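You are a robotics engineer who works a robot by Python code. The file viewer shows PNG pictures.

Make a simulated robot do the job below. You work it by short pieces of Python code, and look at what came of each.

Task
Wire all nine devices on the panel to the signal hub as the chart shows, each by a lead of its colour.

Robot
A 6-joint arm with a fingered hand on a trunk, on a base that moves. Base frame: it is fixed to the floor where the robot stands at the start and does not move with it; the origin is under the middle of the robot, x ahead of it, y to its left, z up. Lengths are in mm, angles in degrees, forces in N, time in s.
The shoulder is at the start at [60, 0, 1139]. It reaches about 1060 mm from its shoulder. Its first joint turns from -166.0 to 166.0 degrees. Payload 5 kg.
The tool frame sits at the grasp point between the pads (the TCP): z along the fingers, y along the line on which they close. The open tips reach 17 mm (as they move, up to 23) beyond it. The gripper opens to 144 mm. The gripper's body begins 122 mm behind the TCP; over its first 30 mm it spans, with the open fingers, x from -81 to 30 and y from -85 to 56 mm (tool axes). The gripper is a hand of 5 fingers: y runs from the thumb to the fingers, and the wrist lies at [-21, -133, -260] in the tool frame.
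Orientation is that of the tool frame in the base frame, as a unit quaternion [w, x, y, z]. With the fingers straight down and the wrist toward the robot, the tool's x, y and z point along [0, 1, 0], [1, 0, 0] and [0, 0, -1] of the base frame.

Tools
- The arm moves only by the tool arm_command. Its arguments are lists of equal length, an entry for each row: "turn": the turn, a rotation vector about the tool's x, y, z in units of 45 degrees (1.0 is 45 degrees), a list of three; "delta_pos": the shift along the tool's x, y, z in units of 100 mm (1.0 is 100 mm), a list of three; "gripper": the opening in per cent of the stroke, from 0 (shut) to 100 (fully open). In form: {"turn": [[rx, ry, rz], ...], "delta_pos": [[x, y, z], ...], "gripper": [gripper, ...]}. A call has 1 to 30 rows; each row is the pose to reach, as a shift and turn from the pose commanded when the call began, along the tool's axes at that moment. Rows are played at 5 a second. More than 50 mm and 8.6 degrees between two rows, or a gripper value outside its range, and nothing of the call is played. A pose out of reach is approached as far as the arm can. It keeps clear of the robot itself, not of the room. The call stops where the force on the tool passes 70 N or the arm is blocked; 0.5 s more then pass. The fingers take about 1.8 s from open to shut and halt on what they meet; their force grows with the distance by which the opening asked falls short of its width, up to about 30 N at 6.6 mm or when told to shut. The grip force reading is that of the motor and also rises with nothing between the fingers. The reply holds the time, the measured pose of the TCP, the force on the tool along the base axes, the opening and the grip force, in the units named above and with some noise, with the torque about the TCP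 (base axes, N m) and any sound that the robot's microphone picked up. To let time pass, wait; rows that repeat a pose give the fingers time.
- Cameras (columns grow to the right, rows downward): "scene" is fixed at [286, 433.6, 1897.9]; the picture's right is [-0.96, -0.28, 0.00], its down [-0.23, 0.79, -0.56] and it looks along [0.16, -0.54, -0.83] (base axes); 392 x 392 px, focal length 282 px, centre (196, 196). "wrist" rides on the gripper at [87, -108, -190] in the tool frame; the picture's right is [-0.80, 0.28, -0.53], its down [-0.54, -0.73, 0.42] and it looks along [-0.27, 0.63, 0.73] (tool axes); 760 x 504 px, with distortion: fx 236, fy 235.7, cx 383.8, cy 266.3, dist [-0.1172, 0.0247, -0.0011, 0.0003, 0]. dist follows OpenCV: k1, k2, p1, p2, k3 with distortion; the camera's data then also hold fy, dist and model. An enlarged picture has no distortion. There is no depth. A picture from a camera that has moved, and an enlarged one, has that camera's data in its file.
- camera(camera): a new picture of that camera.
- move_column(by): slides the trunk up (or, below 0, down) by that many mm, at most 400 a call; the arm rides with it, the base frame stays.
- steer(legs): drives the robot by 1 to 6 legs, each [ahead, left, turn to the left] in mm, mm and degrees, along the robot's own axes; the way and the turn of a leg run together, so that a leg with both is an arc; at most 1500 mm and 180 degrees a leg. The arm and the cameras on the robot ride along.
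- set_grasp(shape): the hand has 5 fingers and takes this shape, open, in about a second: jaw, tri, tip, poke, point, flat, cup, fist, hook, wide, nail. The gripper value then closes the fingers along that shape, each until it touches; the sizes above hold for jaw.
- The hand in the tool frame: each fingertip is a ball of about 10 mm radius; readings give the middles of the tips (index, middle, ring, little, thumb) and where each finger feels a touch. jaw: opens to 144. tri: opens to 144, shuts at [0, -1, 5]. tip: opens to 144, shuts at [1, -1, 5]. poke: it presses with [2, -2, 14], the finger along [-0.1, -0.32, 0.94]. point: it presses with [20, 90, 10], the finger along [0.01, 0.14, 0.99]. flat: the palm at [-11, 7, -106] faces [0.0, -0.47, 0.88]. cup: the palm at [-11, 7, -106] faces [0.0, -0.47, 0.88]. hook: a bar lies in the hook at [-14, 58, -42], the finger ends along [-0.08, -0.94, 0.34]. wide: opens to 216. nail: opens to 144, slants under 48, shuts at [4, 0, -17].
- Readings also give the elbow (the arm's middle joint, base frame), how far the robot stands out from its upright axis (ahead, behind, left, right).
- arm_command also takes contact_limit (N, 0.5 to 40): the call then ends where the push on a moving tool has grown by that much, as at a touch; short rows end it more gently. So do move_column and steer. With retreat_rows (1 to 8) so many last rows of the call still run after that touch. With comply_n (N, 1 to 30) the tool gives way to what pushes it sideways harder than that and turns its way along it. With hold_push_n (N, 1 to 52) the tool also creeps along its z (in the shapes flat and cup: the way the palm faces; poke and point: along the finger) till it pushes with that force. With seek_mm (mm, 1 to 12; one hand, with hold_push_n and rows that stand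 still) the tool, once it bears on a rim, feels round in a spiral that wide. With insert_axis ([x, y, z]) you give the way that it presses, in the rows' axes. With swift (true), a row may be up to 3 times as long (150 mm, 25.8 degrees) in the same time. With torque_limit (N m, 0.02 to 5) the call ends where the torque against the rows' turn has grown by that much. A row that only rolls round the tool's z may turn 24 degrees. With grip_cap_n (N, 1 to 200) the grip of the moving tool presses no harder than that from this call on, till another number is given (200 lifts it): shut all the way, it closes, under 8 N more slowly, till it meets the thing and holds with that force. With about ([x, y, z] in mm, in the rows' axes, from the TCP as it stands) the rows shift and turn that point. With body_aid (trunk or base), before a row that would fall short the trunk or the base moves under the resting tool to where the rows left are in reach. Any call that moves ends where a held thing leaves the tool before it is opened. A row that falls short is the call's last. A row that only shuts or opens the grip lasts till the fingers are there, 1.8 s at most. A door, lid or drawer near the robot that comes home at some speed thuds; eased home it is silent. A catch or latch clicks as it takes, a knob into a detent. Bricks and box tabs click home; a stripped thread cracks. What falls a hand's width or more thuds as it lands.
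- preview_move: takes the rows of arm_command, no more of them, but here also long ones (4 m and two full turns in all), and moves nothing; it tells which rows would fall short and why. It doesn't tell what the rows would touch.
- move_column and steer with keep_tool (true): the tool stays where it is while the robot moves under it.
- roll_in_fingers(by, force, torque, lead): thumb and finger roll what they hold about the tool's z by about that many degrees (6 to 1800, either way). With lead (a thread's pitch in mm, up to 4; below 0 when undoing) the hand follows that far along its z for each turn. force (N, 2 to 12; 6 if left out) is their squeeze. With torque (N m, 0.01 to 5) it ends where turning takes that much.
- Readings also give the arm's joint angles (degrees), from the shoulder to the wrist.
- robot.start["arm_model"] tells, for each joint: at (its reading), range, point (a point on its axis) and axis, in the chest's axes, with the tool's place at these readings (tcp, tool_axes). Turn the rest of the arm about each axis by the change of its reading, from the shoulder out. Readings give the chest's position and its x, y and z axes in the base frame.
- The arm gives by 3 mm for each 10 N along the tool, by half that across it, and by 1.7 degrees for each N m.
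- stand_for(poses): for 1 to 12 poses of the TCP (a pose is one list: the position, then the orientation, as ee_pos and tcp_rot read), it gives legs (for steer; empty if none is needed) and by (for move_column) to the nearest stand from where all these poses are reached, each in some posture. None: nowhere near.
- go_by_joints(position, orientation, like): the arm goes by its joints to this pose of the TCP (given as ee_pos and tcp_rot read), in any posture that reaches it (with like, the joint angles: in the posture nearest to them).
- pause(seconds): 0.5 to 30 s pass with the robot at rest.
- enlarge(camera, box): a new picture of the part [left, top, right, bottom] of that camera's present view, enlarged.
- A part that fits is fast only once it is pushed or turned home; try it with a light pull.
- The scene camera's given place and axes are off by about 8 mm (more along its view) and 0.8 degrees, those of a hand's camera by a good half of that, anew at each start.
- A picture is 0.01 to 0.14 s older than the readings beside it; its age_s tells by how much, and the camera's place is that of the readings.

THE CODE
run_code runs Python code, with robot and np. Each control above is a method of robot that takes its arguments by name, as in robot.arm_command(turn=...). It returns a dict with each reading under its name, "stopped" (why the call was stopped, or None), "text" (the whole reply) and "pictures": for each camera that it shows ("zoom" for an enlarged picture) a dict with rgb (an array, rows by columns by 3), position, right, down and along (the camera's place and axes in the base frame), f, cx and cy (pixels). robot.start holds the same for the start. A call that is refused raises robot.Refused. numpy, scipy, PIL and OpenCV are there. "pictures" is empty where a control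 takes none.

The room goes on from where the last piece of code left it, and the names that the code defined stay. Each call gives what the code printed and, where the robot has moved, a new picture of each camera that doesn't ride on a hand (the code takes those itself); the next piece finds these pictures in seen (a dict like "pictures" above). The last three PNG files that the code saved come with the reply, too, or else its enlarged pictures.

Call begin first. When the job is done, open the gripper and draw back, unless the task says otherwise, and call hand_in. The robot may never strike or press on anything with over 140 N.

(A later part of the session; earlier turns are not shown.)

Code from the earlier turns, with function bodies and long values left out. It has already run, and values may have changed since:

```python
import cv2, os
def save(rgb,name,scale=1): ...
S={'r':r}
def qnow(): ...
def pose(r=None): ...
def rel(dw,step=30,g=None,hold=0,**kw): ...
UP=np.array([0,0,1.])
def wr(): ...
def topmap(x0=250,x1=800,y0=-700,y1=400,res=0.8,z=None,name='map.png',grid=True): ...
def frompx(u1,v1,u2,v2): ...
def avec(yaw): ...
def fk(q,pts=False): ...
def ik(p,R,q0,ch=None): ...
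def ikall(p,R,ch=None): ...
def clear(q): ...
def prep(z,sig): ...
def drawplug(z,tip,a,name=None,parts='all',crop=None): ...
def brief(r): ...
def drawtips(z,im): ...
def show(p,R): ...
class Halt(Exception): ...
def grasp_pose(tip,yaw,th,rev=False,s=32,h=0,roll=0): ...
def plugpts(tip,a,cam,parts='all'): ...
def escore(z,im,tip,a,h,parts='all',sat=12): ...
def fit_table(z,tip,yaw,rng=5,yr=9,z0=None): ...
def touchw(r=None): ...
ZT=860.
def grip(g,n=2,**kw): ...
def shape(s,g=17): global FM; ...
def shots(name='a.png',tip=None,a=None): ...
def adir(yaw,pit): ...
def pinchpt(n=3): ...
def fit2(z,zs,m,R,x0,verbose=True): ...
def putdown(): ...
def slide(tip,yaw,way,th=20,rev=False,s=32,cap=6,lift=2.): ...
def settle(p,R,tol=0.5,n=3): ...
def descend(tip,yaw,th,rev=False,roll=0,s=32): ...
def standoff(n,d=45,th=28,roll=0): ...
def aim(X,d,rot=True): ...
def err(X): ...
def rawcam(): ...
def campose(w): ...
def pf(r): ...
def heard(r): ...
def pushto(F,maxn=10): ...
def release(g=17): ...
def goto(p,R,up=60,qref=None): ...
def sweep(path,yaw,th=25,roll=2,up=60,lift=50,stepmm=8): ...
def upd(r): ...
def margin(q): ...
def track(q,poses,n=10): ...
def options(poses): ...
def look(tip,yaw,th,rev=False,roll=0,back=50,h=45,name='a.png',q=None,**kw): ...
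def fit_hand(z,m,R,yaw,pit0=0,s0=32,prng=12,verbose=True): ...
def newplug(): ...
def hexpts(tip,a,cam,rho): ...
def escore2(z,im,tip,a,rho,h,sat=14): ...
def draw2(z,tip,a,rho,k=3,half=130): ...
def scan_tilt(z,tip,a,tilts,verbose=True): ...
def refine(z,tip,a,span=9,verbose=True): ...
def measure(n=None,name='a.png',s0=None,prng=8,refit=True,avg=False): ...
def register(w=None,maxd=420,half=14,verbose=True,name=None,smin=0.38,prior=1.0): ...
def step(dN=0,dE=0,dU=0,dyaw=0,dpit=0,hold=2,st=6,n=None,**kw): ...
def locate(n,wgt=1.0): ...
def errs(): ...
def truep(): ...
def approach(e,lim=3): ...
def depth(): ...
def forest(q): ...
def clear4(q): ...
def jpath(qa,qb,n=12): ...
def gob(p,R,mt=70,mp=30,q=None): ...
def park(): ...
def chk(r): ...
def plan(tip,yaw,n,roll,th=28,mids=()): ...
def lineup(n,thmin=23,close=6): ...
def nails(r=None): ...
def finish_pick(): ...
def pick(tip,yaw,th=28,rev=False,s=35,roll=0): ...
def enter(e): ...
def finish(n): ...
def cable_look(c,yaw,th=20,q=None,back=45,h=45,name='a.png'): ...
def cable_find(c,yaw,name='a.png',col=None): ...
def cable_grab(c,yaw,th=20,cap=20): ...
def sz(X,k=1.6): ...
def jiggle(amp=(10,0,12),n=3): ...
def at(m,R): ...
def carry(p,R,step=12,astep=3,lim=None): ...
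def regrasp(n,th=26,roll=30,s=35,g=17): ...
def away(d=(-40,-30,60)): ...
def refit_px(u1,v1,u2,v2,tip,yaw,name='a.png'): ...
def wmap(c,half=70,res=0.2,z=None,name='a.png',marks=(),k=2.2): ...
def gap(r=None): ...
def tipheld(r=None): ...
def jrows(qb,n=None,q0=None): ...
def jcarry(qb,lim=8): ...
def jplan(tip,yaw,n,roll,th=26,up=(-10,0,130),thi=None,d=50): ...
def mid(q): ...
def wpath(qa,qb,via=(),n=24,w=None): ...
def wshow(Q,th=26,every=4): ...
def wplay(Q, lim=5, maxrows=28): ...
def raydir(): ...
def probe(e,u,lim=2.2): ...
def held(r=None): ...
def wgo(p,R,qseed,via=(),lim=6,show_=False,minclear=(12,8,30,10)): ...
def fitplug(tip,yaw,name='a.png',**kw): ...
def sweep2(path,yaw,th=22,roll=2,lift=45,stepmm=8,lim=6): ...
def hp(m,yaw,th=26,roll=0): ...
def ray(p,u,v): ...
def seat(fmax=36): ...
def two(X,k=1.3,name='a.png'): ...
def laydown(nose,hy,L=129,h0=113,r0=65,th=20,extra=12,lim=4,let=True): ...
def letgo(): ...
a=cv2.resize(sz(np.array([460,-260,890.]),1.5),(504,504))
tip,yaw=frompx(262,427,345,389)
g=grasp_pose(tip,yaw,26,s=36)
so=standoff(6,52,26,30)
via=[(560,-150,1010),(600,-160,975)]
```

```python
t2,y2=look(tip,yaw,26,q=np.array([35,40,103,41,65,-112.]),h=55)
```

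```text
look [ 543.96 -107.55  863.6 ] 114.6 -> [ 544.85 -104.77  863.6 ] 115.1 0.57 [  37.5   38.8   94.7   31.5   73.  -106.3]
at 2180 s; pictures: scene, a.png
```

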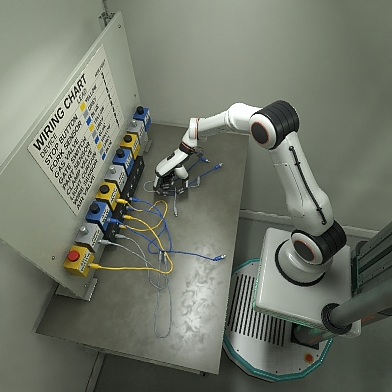

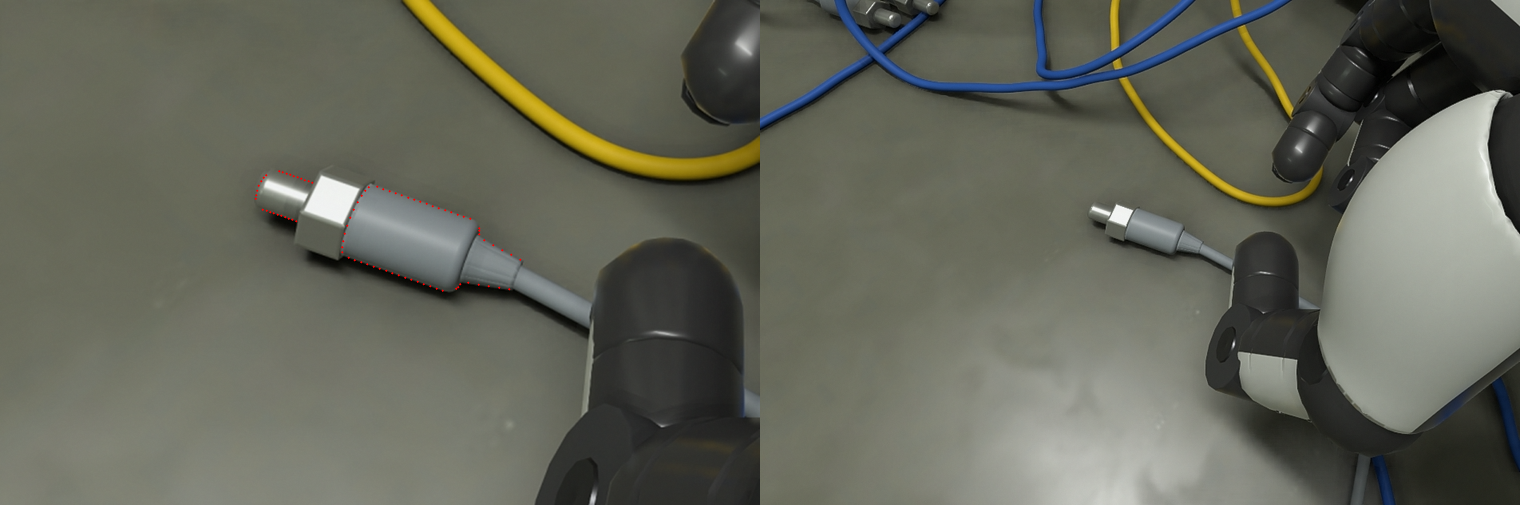

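```python
pick(t2,y2,26,s=36)
g=grasp_pose(t2,y2,26,s=36);p,R=pose();carry(g[0]+np.array([-15,0,90]),R,step=8,lim=3);brief(S['r'])
wgo(*hp((510,-110,1090),60,26,15),np.array([28,15,115,15,50,-20.]),lim=3)
two((560,-250,900),1.7)
```

```text
STOPPED: stopped in row 12: the force on the tool changed by as much as was asked; the commanded po
tips above table 12.0 xy err [-0.46 -0.36] touch [None, None, None, None, [-2.4, -16.0, -6.2]] [None, [545.3, -144.8, 859.8]] [-0.3, -1.1, 1.4]
down 12.0 1.63 [None, None, None, None, [-2.9, -17.8, -6.8]]
{'ee_pos': [557.2, -133.1, 854.8], 'contact_force': [0.2, -0.4, 3.9], 'mean force': [0.21, -0.25, 3.44], 'gripper_width': 8.5, 'gripper_force': 6.2, 'touch': [[4.0, 6.5, -13.8], None, None, None, [-0.7, -9.8, -13.8]]} tips [4.3, 12.9, -16.0] [3.3, -17.0, -18.1] []
{'ee_pos': [558.5, -132.6, 862.5], 'contact_force': [0.1, 0.1, -0.2], 'mean force': [0.03, 0.1, -0.04], 'gripper_width': 5.9, 'gripper_force': 13.5, 'touch': [[4.2, 5.5, -13.7], None, None, None, [1.7, -7.9, -16.3]]} tips [4.5, 11.9, -15.1] [3.3, -15.8, -17.8] []
{'ee_pos': [541.7, -133.3, 944.5], 'contact_force': [0.1, 0.5, -0.4], 'mean force': None, 'gripper_width': 5.9, 'gripper_force': 13.4, 'touch': [[4.4, 6.2, -14.5], None, None, None, [2.6, -7.4, -16.0]]} tips [4.5, 11.9, -15.1] [3.3, -15.8, -17.8] []
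q [ 29.1  -7.3 127.   20.7  46.1 -21.2]
at 2206 s; pictures: scene, a.png
```

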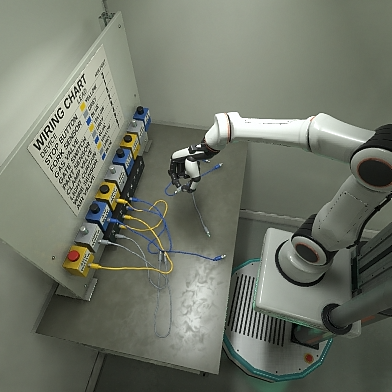

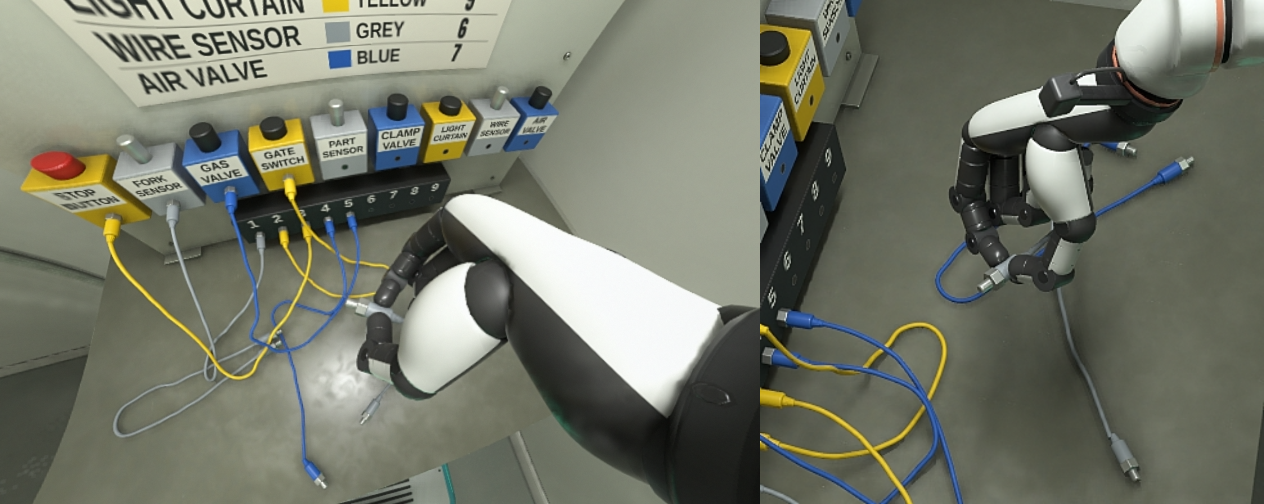

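```python
wgo(*so,np.array([18,24,112,-9,25,78.]),via=[(590,-170,1000)],lim=3);brief(S['r'])
topmap(280,800,-620,100,0.75)
e=lineup(6)
```

```text
q [ 17.9  23.1 112.3  -8.6  24.9  77.5]
{'ee_pos': [655.7, -148.0, 923.0], 'contact_force': [-0.2, 0.0, 0.5], 'mean force': None, 'gripper_width': 5.8, 'gripper_force': 13.4, 'touch': [[4.0, 4.1, -13.9], None, None, None, [2.1, -7.9, -14.5]]} tips [5.2, 12.1, -14.7] [2.0, -16.1, -17.9] []
tilt scan -4:0.42 -1:0.46 2:0.47 5:0.47 8:0.49 11:0.48 14:0.44
tip tool [32.54 -2.43  0.82] lean 19.9 skew -2.4 s 32.6 grip 5.8 13.4
register ['part', 'clamp', 'light', 6, 7, 8, 9] shift [ 0.33 -0.33 -0.33] sd [0.13 0.16 0.1 ] res 0.04
tip-socket (in,right,up,yaw,pitch) [-52.86  -0.28   5.78   0.98   6.83]
register ['part', 'clamp', 'light', 6, 7, 8, 9] shift [0.13 0.1  0.13] sd [0.11 0.14 0.09] res 0.07
rel change [ 0.38  0.32 -0.73]
tip-socket (in,right,up,yaw,pitch) [-28.2    0.19   0.35   0.29   3.65]
tilt scan -6:0.46 -3:0.49 -0:0.51 3:0.51 6:0.52 9:0.48 12:0.42
tip tool [32.17 -2.92  1.15] lean 20.6 skew -3.2 s 32.6 grip 5.8 14.7
tip-socket (in,right,up,yaw,pitch) [-6.2  -0.76 -0.12 -1.01  3.49]
lean 23.1 (56, 29, 394)
at 2225 s; pictures: scene, map.png, a.png
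```

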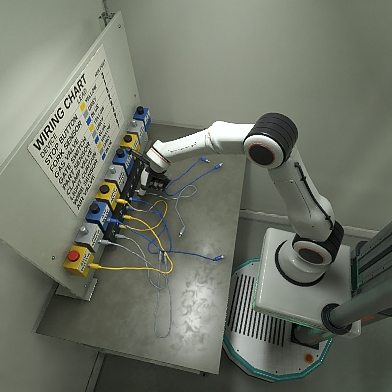

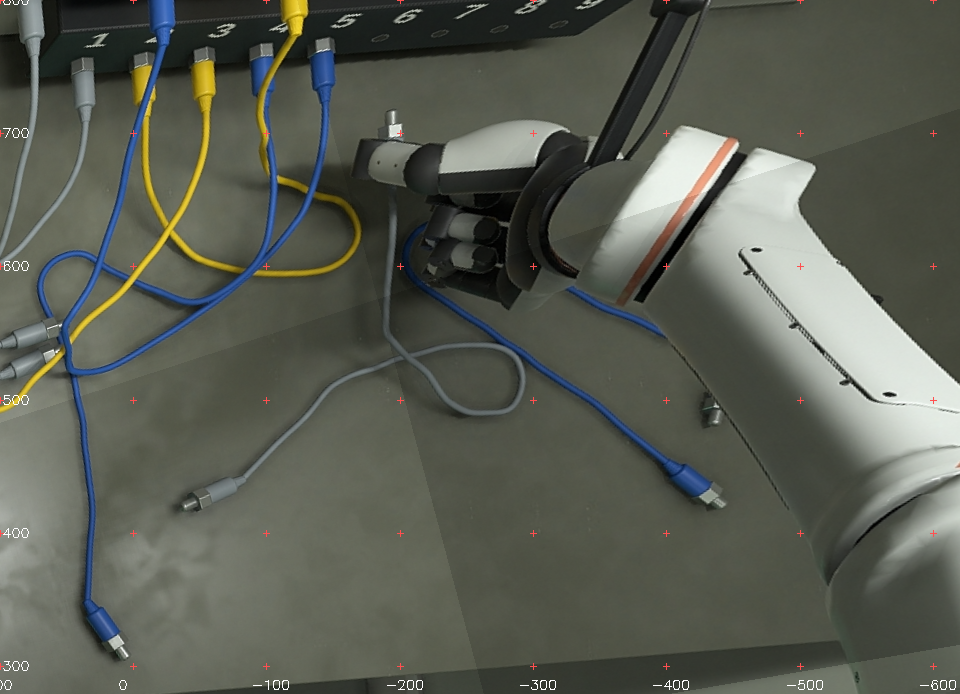

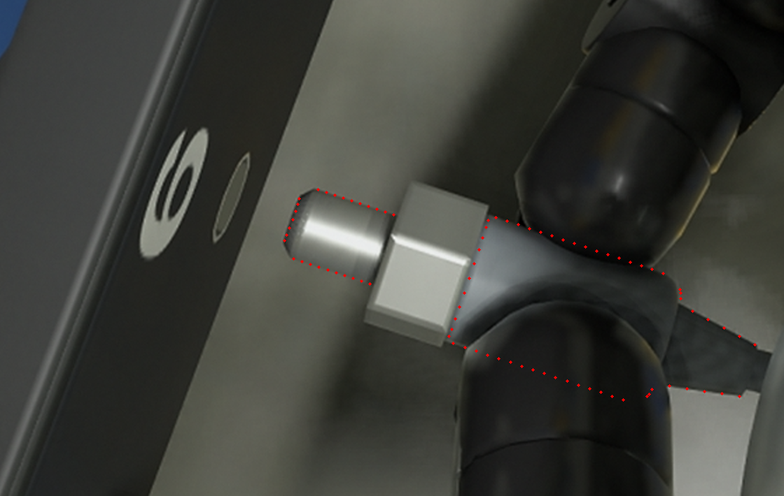

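```python
d=probe(e,0.5)
if d>2.2 and pf(S['r'])[0]<2.8: finish(6)
```

```text
STOPPED: stopped in row 15: the force on the tool changed by as much as was asked; the commanded po
depth 4.0 force [ 0.61 -0.45 -0.23] 5.6 19.2
4.9:3(-0,-0) 6.8:6(-0,0) 7.9:10(-0,-0) 9.2:13(-0,0) 9.7:15(-1,1) 9.4:15(0,-1) 13.4:14(-3,3)['heard: snap'] 13.4:14(-2,3) 14.9:16(-2,2) 15.2:17(-1,3) 15.2:19(1,1) 15.0:23(-2,2)
pull [-2.22  2.21 -1.85] depth 13.7 re-pushed 14.7 rest 14.6
done 6 {1, 2, 3, 4, 5, 6, 'fork', 'gas', 'stop', 'gate'}
at 2260 s; pictures: scene, b.png
```

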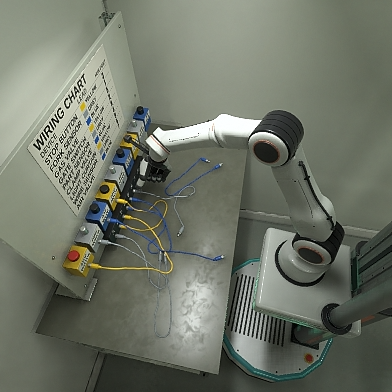

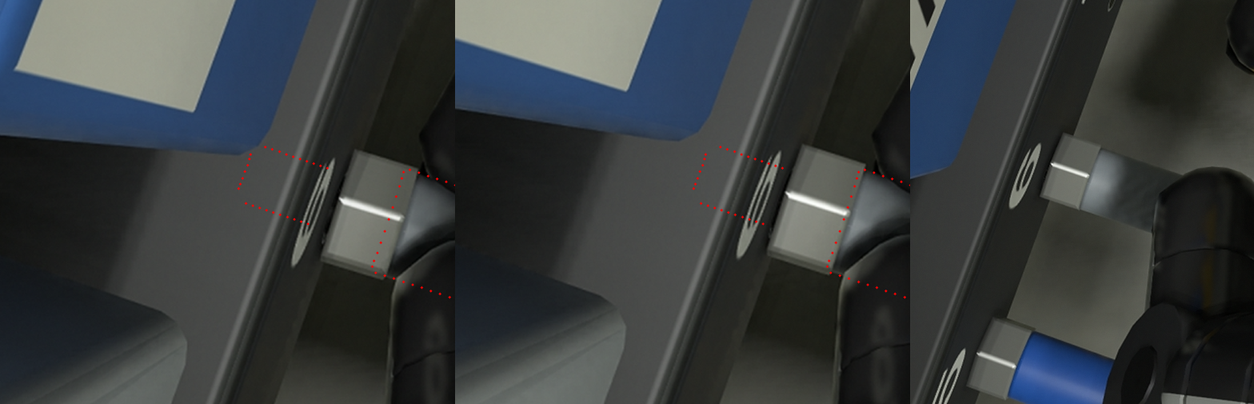

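```python
away((-40,-50,50));topmap(280,800,-620,100,0.62)
```

```text
at 2269 s; pictures: scene, map.png
```

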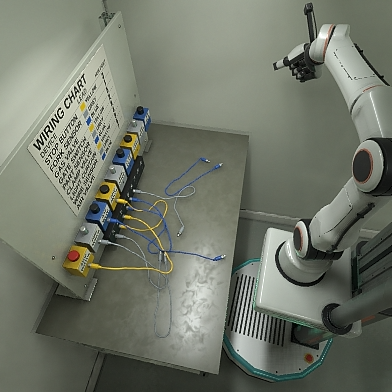

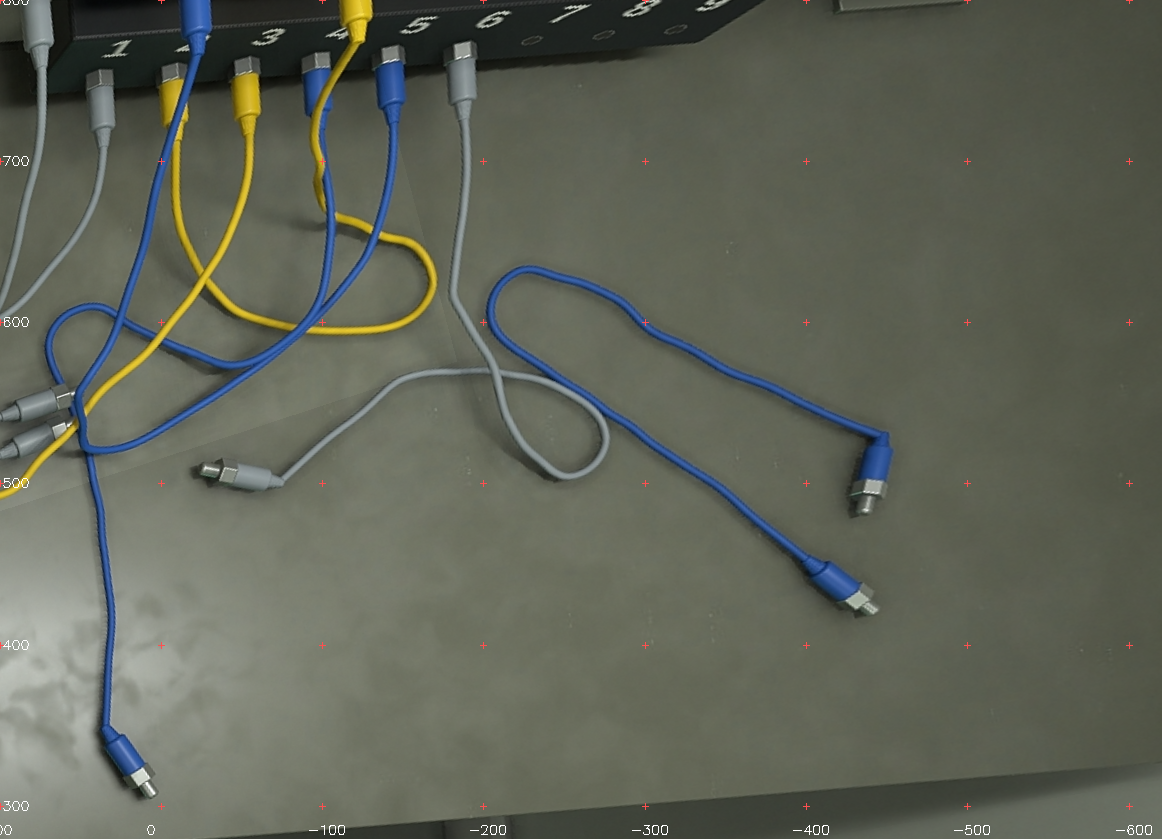

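```python
tip,yaw=frompx(876,611,808,558);print(tip,yaw)
g=grasp_pose(tip-avec(yaw)*36,yaw-8,26,s=0);so=standoff(7,52,26,30);via=[(420,-340,1020),(480,-230,1040),(590,-210,985)]
for q0 in ikall(*g):
    qa=ik(g[0]+np.array([0,10,90]),g[1],q0)[0]
    for qb in ikall(*so):
        print('from',np.round(q0),clear4(q0),'to',np.round(qb))
        if np.abs(qa-qb).max()<300: Q=wpath(qa,qb,via,n=24);wshow(Q,26,3)
```

```text
[ 421.01 -443.34  863.6 ] -127.93327028359893
from [  36.   65.   56. -150. -126.   66.] (0, 71, 155, 160) to [ 22.  26. 109.  -5.  27.  69.]
[  35   56   59 -143 -136   72] [ 443 -405  961] yaw -135 pitch 0 roll 0 (90, 70, 165, 196) 21
[  48   40   76 -126 -116   71] [ 430 -367  996] yaw -170 pitch -22 roll 3 (124, 224, 123, 221) 38
[  58   25   99 -108  -96   71] [ 427 -326 1022] yaw 144 pitch -32 roll -8 (151, 249, 144, 232) 48
[ 60  13 121 -91 -75  71] [ 453 -280 1031] yaw 106 pitch -26 roll -19 (150, 245, 234, 206) 26
[ 53   1 138 -74 -55  70] [ 478 -234 1039] yaw 80 pitch -18 roll -22 (156, 221, 333, 183) 9
[ 41   2 140 -57 -35  70] [ 523 -222 1018] yaw 62 pitch -9 roll -17 (139, 178, 334, 143) 7
[ 30   7 134 -39 -14  70] [ 570 -214  995] yaw 45 pitch -2 roll -6 (124, 138, 338, 100) 13
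[ 23  15 123 -22   6  69] [ 614 -206  967] yaw 25 pitch 0 roll 9 (94, 107, 352, 58) 24
[ 22  26 109  -5  27  69] [ 657 -198  935] yaw 4 pitch 0 roll 30 (55, 76, 353, 21) 38
min [ 55  70 120  21] 6.886039321008269
from [ 36.  65.  56. -59. 126. 156.] (0, 71, 155, 160) to [ 22.  26. 109.  -5.  27.  69.]
[ 35  56  59 -66 136 149] [ 443 -405  961] yaw -135 pitch 0 roll 0 (90, 70, 165, 196) 23
[ 33  41  78 -58 123 139] [ 430 -367  996] yaw -117 pitch -11 roll 0 (125, 148, 197, 221) 33
[ 31  27  92 -50 109 129] [ 427 -326 1022] yaw -97 pitch -20 roll 5 (150, 190, 241, 237) 43
[ 27  17 102 -43  95 119] [ 453 -280 1031] yaw -73 pitch -24 roll 14 (156, 212, 295, 202) 45
[ 24   9 110 -35  81 109] [ 478 -234 1039] yaw -50 pitch -23 roll 23 (162, 214, 353, 180) 37
[ 24  11 111 -28  68  99] [ 523 -222 1018] yaw -33 pitch -18 roll 30 (140, 178, 362, 143) 36
[ 24  15 111 -20  54  89] [ 570 -214  995] yaw -18 pitch -12 roll 33 (114, 141, 354, 101) 36
[ 23  20 110 -12  40  79] [ 614 -206  967] yaw -6 pitch -6 roll 33 (86, 108, 351, 63) 37
[ 22  26 109  -5  27  69] [ 657 -198  935] yaw 4 pitch 0 roll 30 (55, 76, 353, 21) 38
min [ 55  70 165  21] 23.211531012601455
at 2269 s; pictures: none, as the robot has not moved
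```

```python
t2,y2=look(tip,yaw,26,q=np.array([36,65,56,-150,-126,66.]),h=50,back=42);print(clear4(qnow()))
c=t2-avec(y2)*36
w=wmap(c,75,0.22,name='b.png',marks=[c+avec(y2-8+90)*k for k in (-22,22,42,62)])
```

```text
via [ 469.74 -541.25 1237.27]
look [ 421.01 -443.34  863.6 ] -127.9 -> [ 416.91 -438.15  863.6 ] -130.8 0.63 [  31.1   56.8   62.7 -151.8 -126.6   63. ]
(53, 44, 197, 149)
at 2279 s; pictures: scene, a.png, b.png
```

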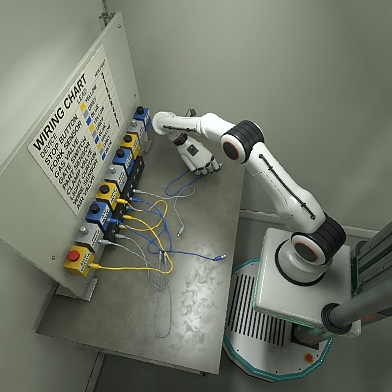

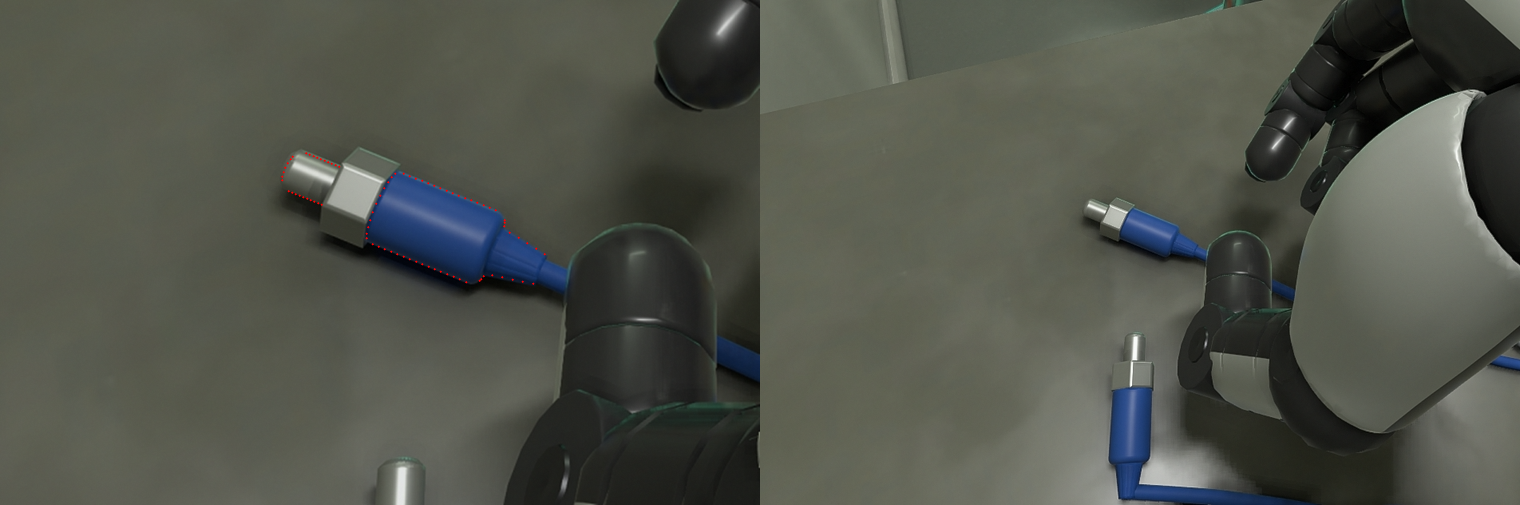

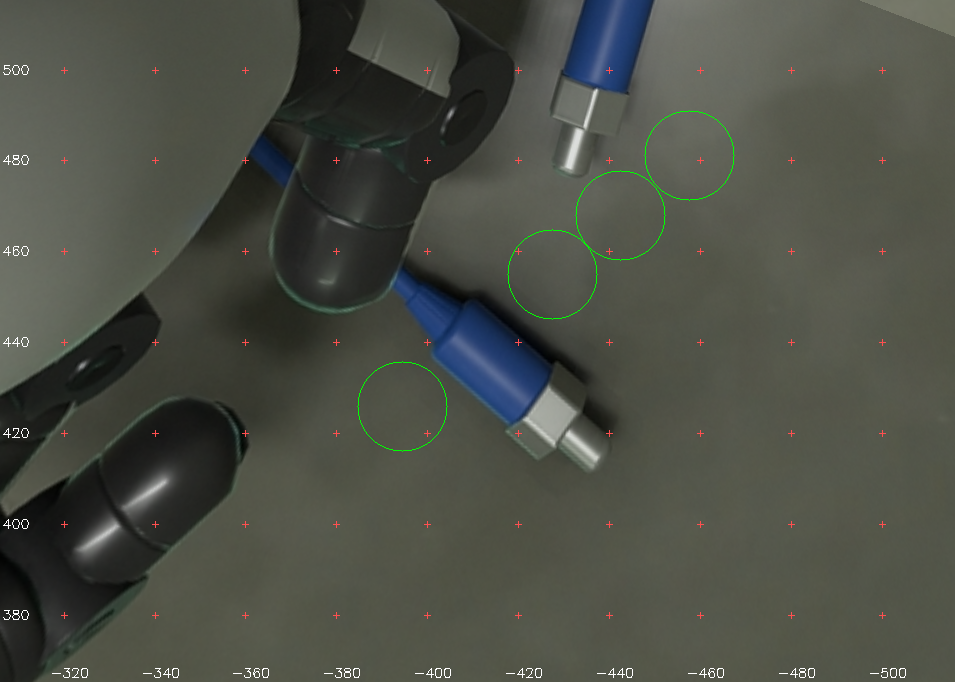

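```python
c=t2-avec(y2)*35;hy=y2-10
pick(c,hy,26,s=0)
g=grasp_pose(c,hy,26,s=0);p,R=pose();carry(g[0]+np.array([0,10,90]),R,step=8,lim=3);brief(S['r'])
qb=ik(*so,np.array([22,26,109,-5,27,69.]))[0]
Q=wpath(qnow(),qb,[(420,-350,1020),(490,-250,1030),(590,-215,985)],n=24);print(np.min([clear4(q) for q in Q],0),min(margin(q) for q in Q))
wplay(Q[:14],lim=3);brief(S['r']);two((540,-330,900),1.7)
```

```text
STOPPED: stopped in row 11: the force on the tool changed by as much as was asked; the commanded po
tips above table 11.4 xy err [-0.12 -0.57] touch [[-2.8, 15.8, -8.0], None, None, None, None] [[430.7, -399.1, 860.6], None] [-0.2, -0.6, 1.3]
down 12.2 1.65 [[-2.7, 15.0, -7.1], None, None, None, None]
{'ee_pos': [436.7, -416.7, 854.5], 'contact_force': [-0.3, -0.2, 3.6], 'mean force': [0.23, 0.31, 3.49], 'gripper_width': 8.4, 'gripper_force': 6.3, 'touch': [[2.5, 6.6, -12.3], None, None, None, [1.4, -9.6, -12.7]]} tips [4.8, 13.2, -15.5] [3.4, -16.8, -18.0] []
{'ee_pos': [435.9, -415.5, 862.8], 'contact_force': [0.6, 0.4, -0.4], 'mean force': [-0.29, -0.03, 0.08], 'gripper_width': 6.5, 'gripper_force': 13.9, 'touch': [[2.6, 6.0, -13.2], None, None, None, [5.1, -7.8, -13.7]]} tips [5.8, 11.2, -14.6] [4.6, -14.9, -17.8] []
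{'ee_pos': [436.6, -403.2, 945.2], 'contact_force': [-0.2, 0.4, 0.3], 'mean force': None, 'gripper_width': 6.5, 'gripper_force': 13.2, 'touch': [[2.7, 5.6, -14.8], None, None, None, [4.1, -7.7, -13.4]]} tips [5.8, 11.2, -14.6] [4.6, -14.9, -17.8] []
[ 55  75 109  21] 9.39062933770927
q [ 50.3   4.8 136.8 -66.3 -48.9  72. ]
{'ee_pos': [509.8, -245.8, 1008.3], 'contact_force': [-0.6, 0.1, -0.4], 'mean force': None, 'gripper_width': 5.2, 'gripper_force': 13.3, 'touch': [[3.7, 4.9, -14.5], None, None, None, [5.6, -8.0, -14.1]]} tips [6.2, 12.5, -14.4] [4.6, -14.9, -17.8] []
at 2307 s; pictures: scene, a.png
```

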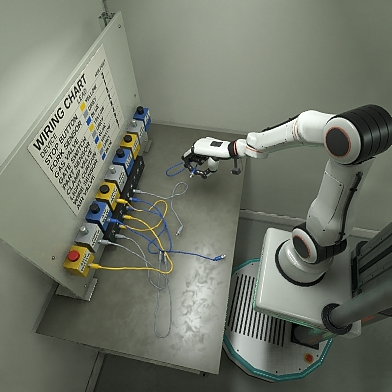

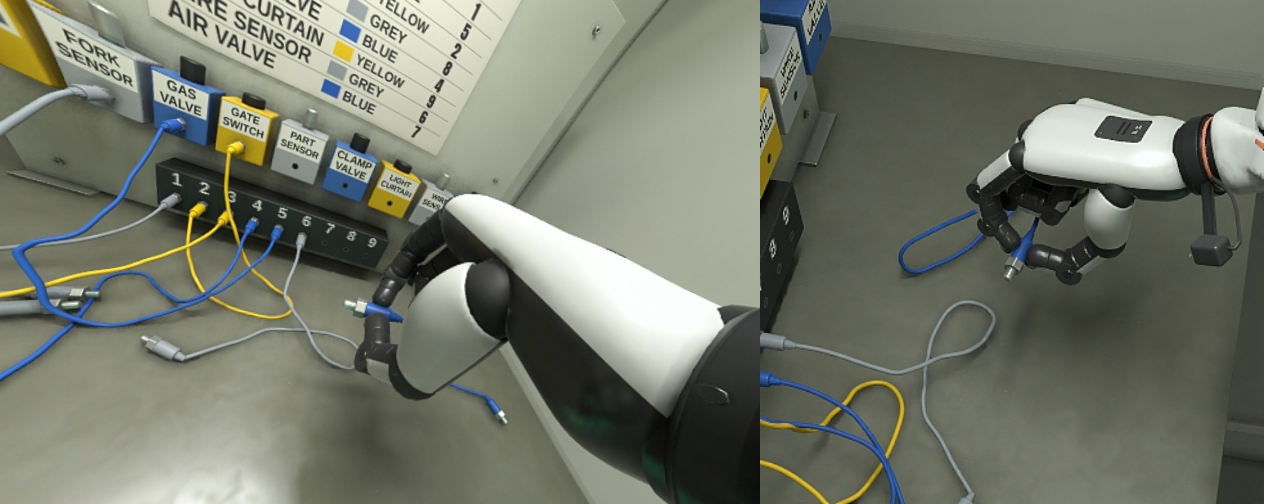

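```python
wplay(np.vstack([qnow()[None],Q[14:]]),lim=3);brief(S['r'])
save(wr()['rgb'],'b.png')
e=lineup(7)
```

```text
q [ 22.3  25.5 108.8  -4.5  26.8  68.4]
{'ee_pos': [659.3, -188.8, 920.5], 'contact_force': [-0.4, -0.2, -0.2], 'mean force': None, 'gripper_width': 5.4, 'gripper_force': 13.4, 'touch': [[4.2, 5.3, -13.9], None, None, None, [4.7, -7.9, -14.0]]} tips [5.1, 12.2, -16.9] [4.6, -14.9, -17.8] []
tilt scan -2:0.41 1:0.44 4:0.48 7:0.51 10:0.48 13:0.44 16:0.42
tip tool [33.97 -2.49  0.89] lean 18.8 skew -2.5 s 34.0 grip 5.4 13.3
register ['part', 'clamp', 'light', 7, 8, 9] shift [-0.49 -1.02  0.23] sd [0.14 0.18 0.09] res 0.08
tip-socket (in,right,up,yaw,pitch) [-53.27  -0.01   3.96   1.11   7.21]
register ['part', 'clamp', 'light', 7, 8, 9] shift [ 0.52 -1.74 -0.36] sd [0.12 0.15 0.08] res 0.11
rel change [ 1.49 -0.16 -0.1 ]
tip-socket (in,right,up,yaw,pitch) [-28.81   0.14   0.15   0.65   4.61]
tilt scan -4:0.43 -1:0.46 2:0.51 5:0.53 8:0.51 11:0.49 14:0.45
tip tool [34.08 -2.59  0.76] lean 18.5 skew -2.5 s 34.1 grip 5.4 13.4
tip-socket (in,right,up,yaw,pitch) [-5.94  0.01  0.19  0.76  4.91]
lean 23.3 (52, 29, 353)
at 2320 s; pictures: scene, b.png, a.png
```

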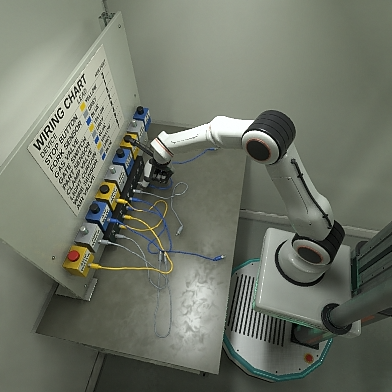

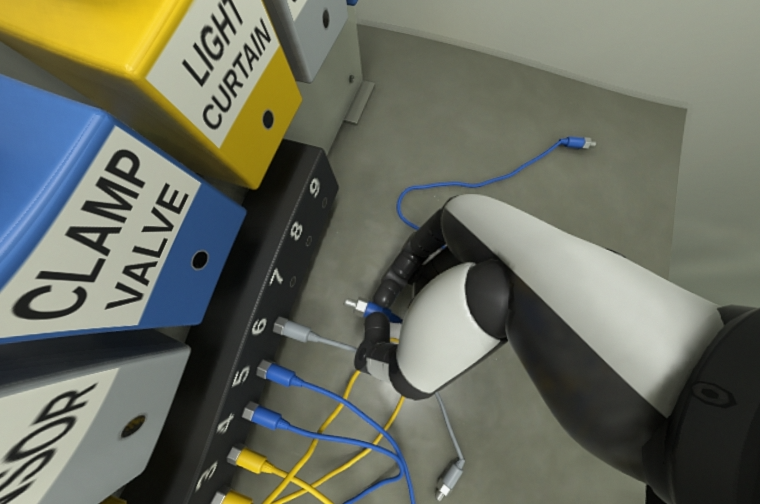

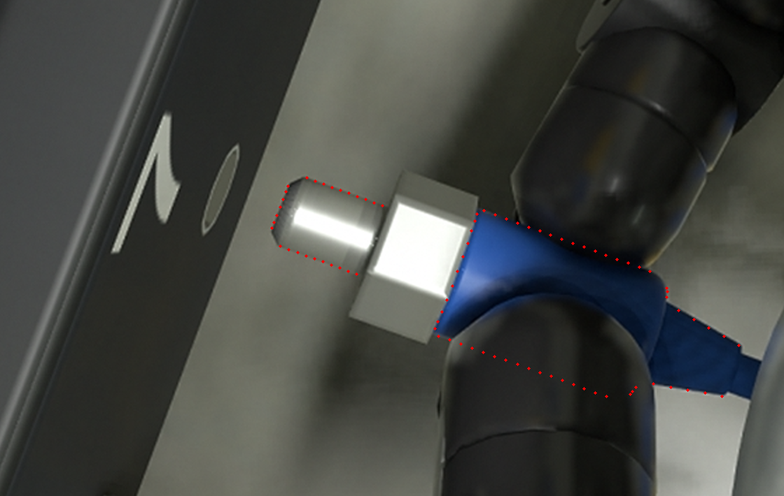

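```python
d=probe(e,0.5)
if d>2.2 and pf(S['r'])[0]<2.8:
    step(0.5,0,1.5,st=0.7);finish(7)
```

```text
STOPPED: stopped in row 14: the force on the tool changed by as much as was asked; the commanded po
depth 3.6 force [-0.65 -0.75  0.26] 5.2 13.2
5.6:4(-0,0) 8.3:6(-1,1) 9.1:10(-0,0) 10.0:12(0,1) 10.2:12(1,-1) 10.4:16(1,0) 13.2:12(1,-1)['heard: snap'] 13.3:14(-1,0) 13.6:17(1,0) 14.8:17(-1,2) 14.8:18(-0,2) 15.6:20(1,1) 16.0:22(-1,2)
pull [-2.05  0.63 -1.06] depth 12.5 re-pushed 16.3 rest 15.4
done 7 {1, 2, 3, 4, 5, 6, 7, 'fork', 'gas', 'stop', 'gate'}
at 2362 s; pictures: scene, b.png
```

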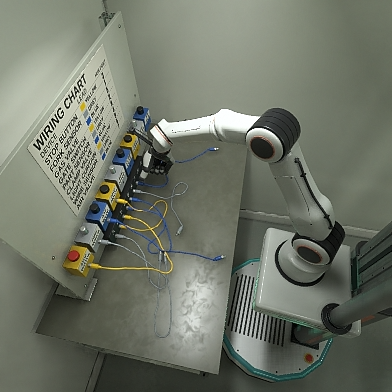

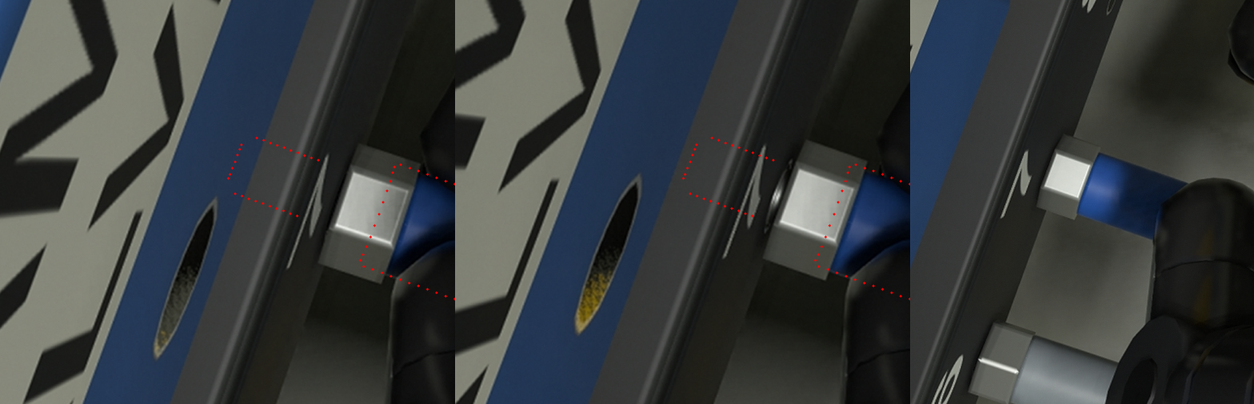

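```python
away((-40,-50,50));topmap(280,800,-660,100,0.65)
```

```text
at 2370 s; pictures: scene, map.png
```

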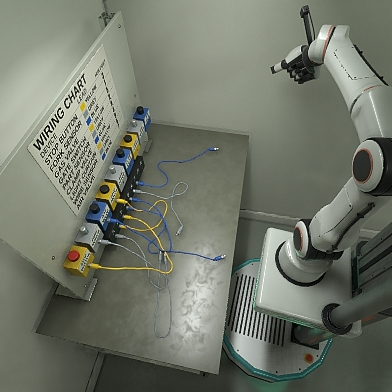

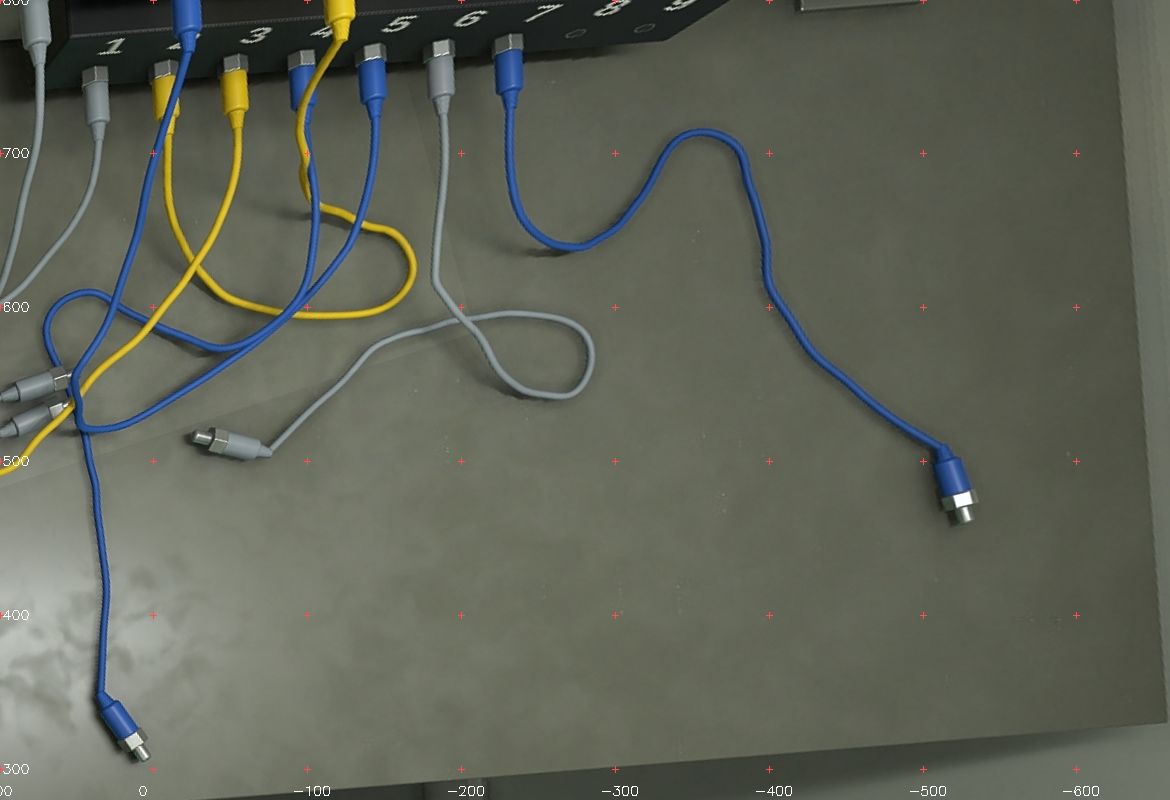

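```python
tip,yaw=frompx(964,524,944,448);print(tip,yaw)
for sk in (0,12,20):
  for th in (22,26):
    g=grasp_pose(tip-avec(yaw)*35,yaw+sk,th,s=0)
    print(sk,th,[(np.round(q).astype(int).tolist(),clear(q)) for q in ikall(*g)])
g=grasp_pose(tip,yaw,18,rev=True,s=32);e2=hp((450,-420,ZT+25),yaw+180+65,18)
for q in ikall(*g): print(np.round(q),track(q,[g,(g[0]+UP*45,g[1])]),track(q,[g,e2]))
```

```text
[ 457.99 -526.97  863.6 ] -165.25643716352928
0 22 []
0 26 []
12 22 []
12 26 []
20 22 []
20 26 []
[ 53.  36. 108.  -6.  -5.  37.] (np.float64(0.0), 42, 12, 1, [5, 260, 74], array([  53.,   31.,  108., -132.,   -1.,  160.])) (np.float64(0.0), 46, 38, 8, [2, 245, 79], array([  63.,   38.,  100., -106.,  -55.,  103.]))
at 2370 s; pictures: none, as the robot has not moved
```

```python
g=grasp_pose(tip,yaw,26,rev=True,s=32);e2=hp((440,-410,ZT+25),yaw+180+68,26)
for q in ikall(*g): print(np.round(q),track(q,[g,(g[0]+UP*45,g[1])]),track(q,[g,e2]))
qg=[q for q in ikall(*g) if q[4]<0][0]
t2,y2=look(tip,yaw,26,rev=True,q=qg,back=55);print(clear(qnow()))
```

```text
[ 57.  37. 110. -37. -15.  74.] (np.float64(0.0), 3, 37, 11, [5, 265, 73], array([ 57.,  31., 110., -56., -11.,  92.])) (np.float64(0.0), 18, 37, 19, [2, 254, 76], array([  65.,   43.,   96., -105.,  -67.,  110.]))
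[  57.   37.  110.  136.   15. -114.] (np.float64(0.0), 3, 29, 11, [5, 265, 73], array([ 57.,  31., 110., 118.,  11., -94.])) (np.float64(0.0), 21, 37, 19, [2, 254, 76], array([  65.,   43.,   96.,   38.,   67., -107.]))
via [ 411.01 -529.96 1018.63]
look [ 457.99 -526.97  863.6 ] -165.3 -> [ 461.57 -527.92  863.6 ] -162.5 0.6 [ 62.6  29.8 113.  -63.7 -15.4  96.7]
(43, 317, 64)
at 2376 s; pictures: scene, a.png
```

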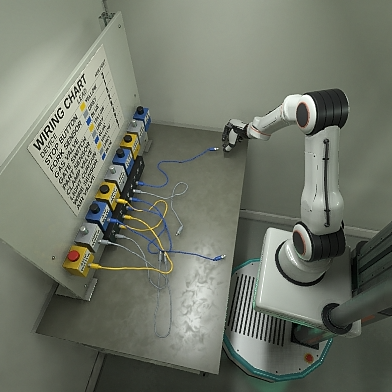

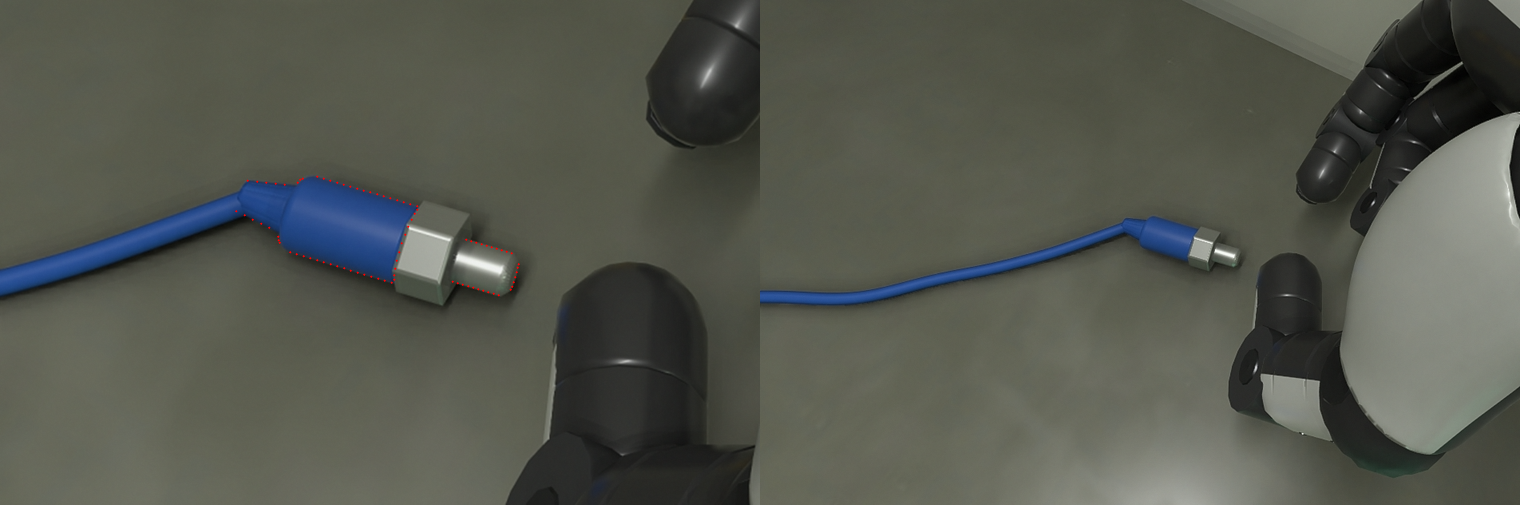

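```python
pick(t2,y2,26,rev=True,s=31)
carry(*hp((440,-440,ZT+28),72,26),step=7,astep=2,lim=3);brief(S['r'])
putdown();chk(rel(-avec(72)*45,step=15,hold=2));print(clear(qnow()))
w=wmap(np.array([450,-430.]),90,0.26,k=3)
```

```text
STOPPED: stopped in row 12: the force on the tool changed by as much as was asked; the commanded po
tips above table 11.8 xy err [0.   0.03] touch [[-3.1, 15.5, -7.1], None, None, None, [-3.1, -19.4, -7.1]] [[494.6, -533.8, 860.1], [484.0, -500.5, 860.1]] [-0.3, -1.0, 1.7]
down 10.6 4.17 [None, None, None, None, [-2.6, -21.8, -7.8]]
{'ee_pos': [496.1, -516.7, 853.4], 'contact_force': [-1.2, 0.2, 4.5], 'mean force': [-0.2, 0.4, 3.72], 'gripper_width': 9.8, 'gripper_force': 6.0, 'touch': [[2.8, 5.6, -12.9], None, None, None, [0.3, -12.8, -12.7]]} tips [4.5, 13.1, -15.7] [3.9, -18.2, -18.6] []
{'ee_pos': [496.0, -518.5, 862.8], 'contact_force': [-0.2, -0.3, 0.2], 'mean force': [0.01, 0.0, 0.05], 'gripper_width': 6.5, 'gripper_force': 13.2, 'touch': [[3.5, 5.4, -14.4], None, None, None, [2.2, -7.9, -15.8]]} tips [6.7, 12.2, -16.9] [3.0, -16.7, -18.7] []
{'ee_pos': [440.7, -435.0, 871.7], 'contact_force': [0.0, 0.1, 0.3], 'mean force': None, 'gripper_width': 6.2, 'gripper_force': 14.3, 'touch': [[4.1, 4.6, -13.7], None, None, None, [1.8, -8.5, -15.7]]} tips [4.0, 11.6, -16.3] [3.8, -16.3, -18.3] []
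STOPPED: stopped in row 7: the force on the tool changed by as much as was asked; the commanded pos
STOPPED: stopped in row 2: the held thing left the tool; the commanded pose is now the measured one
Traceback (most recent call last):
  File "code236", line 3, in <module>
    putdown();chk(rel(-avec(72)*45,step=15,hold=2));print(clear(qnow()))
    ~~~~~~~^^
  File "code50", line 7, in putdown
    r=grip(17);chk(rel([0,0,12],step=4));chk(rel([0,0,50],step=20))
               ~~~^^^^^^^^^^^^^^^^^^^^^^
  File "code78", line 3, in chk
    if r is None or r.get('stopped'): raise Halt(r and r['stopped'])
                                      ^^^^^^^^^^^^^^^^^^^^^^^^^^^^^^
Halt: stopped in row 2: the held thing left the tool; the commanded pose is now the measured one
at 2401 s; pictures: scene
```

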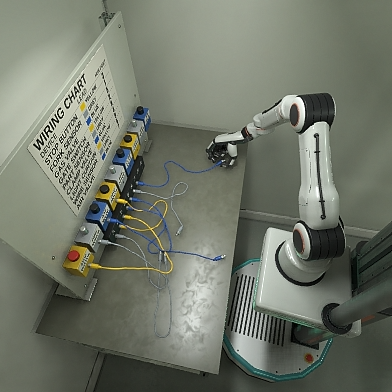

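```python
grip(17);chk(rel([0,0,12],step=4));chk(rel([0,0,50],step=20));chk(rel(-avec(72)*35+UP*10,step=15,hold=2));print(clear(qnow()))
w=wmap(np.array([450,-420.]),90,0.26,k=3)
```

```text
(74, 276, 68)
at 2405 s; pictures: scene, a.png
```

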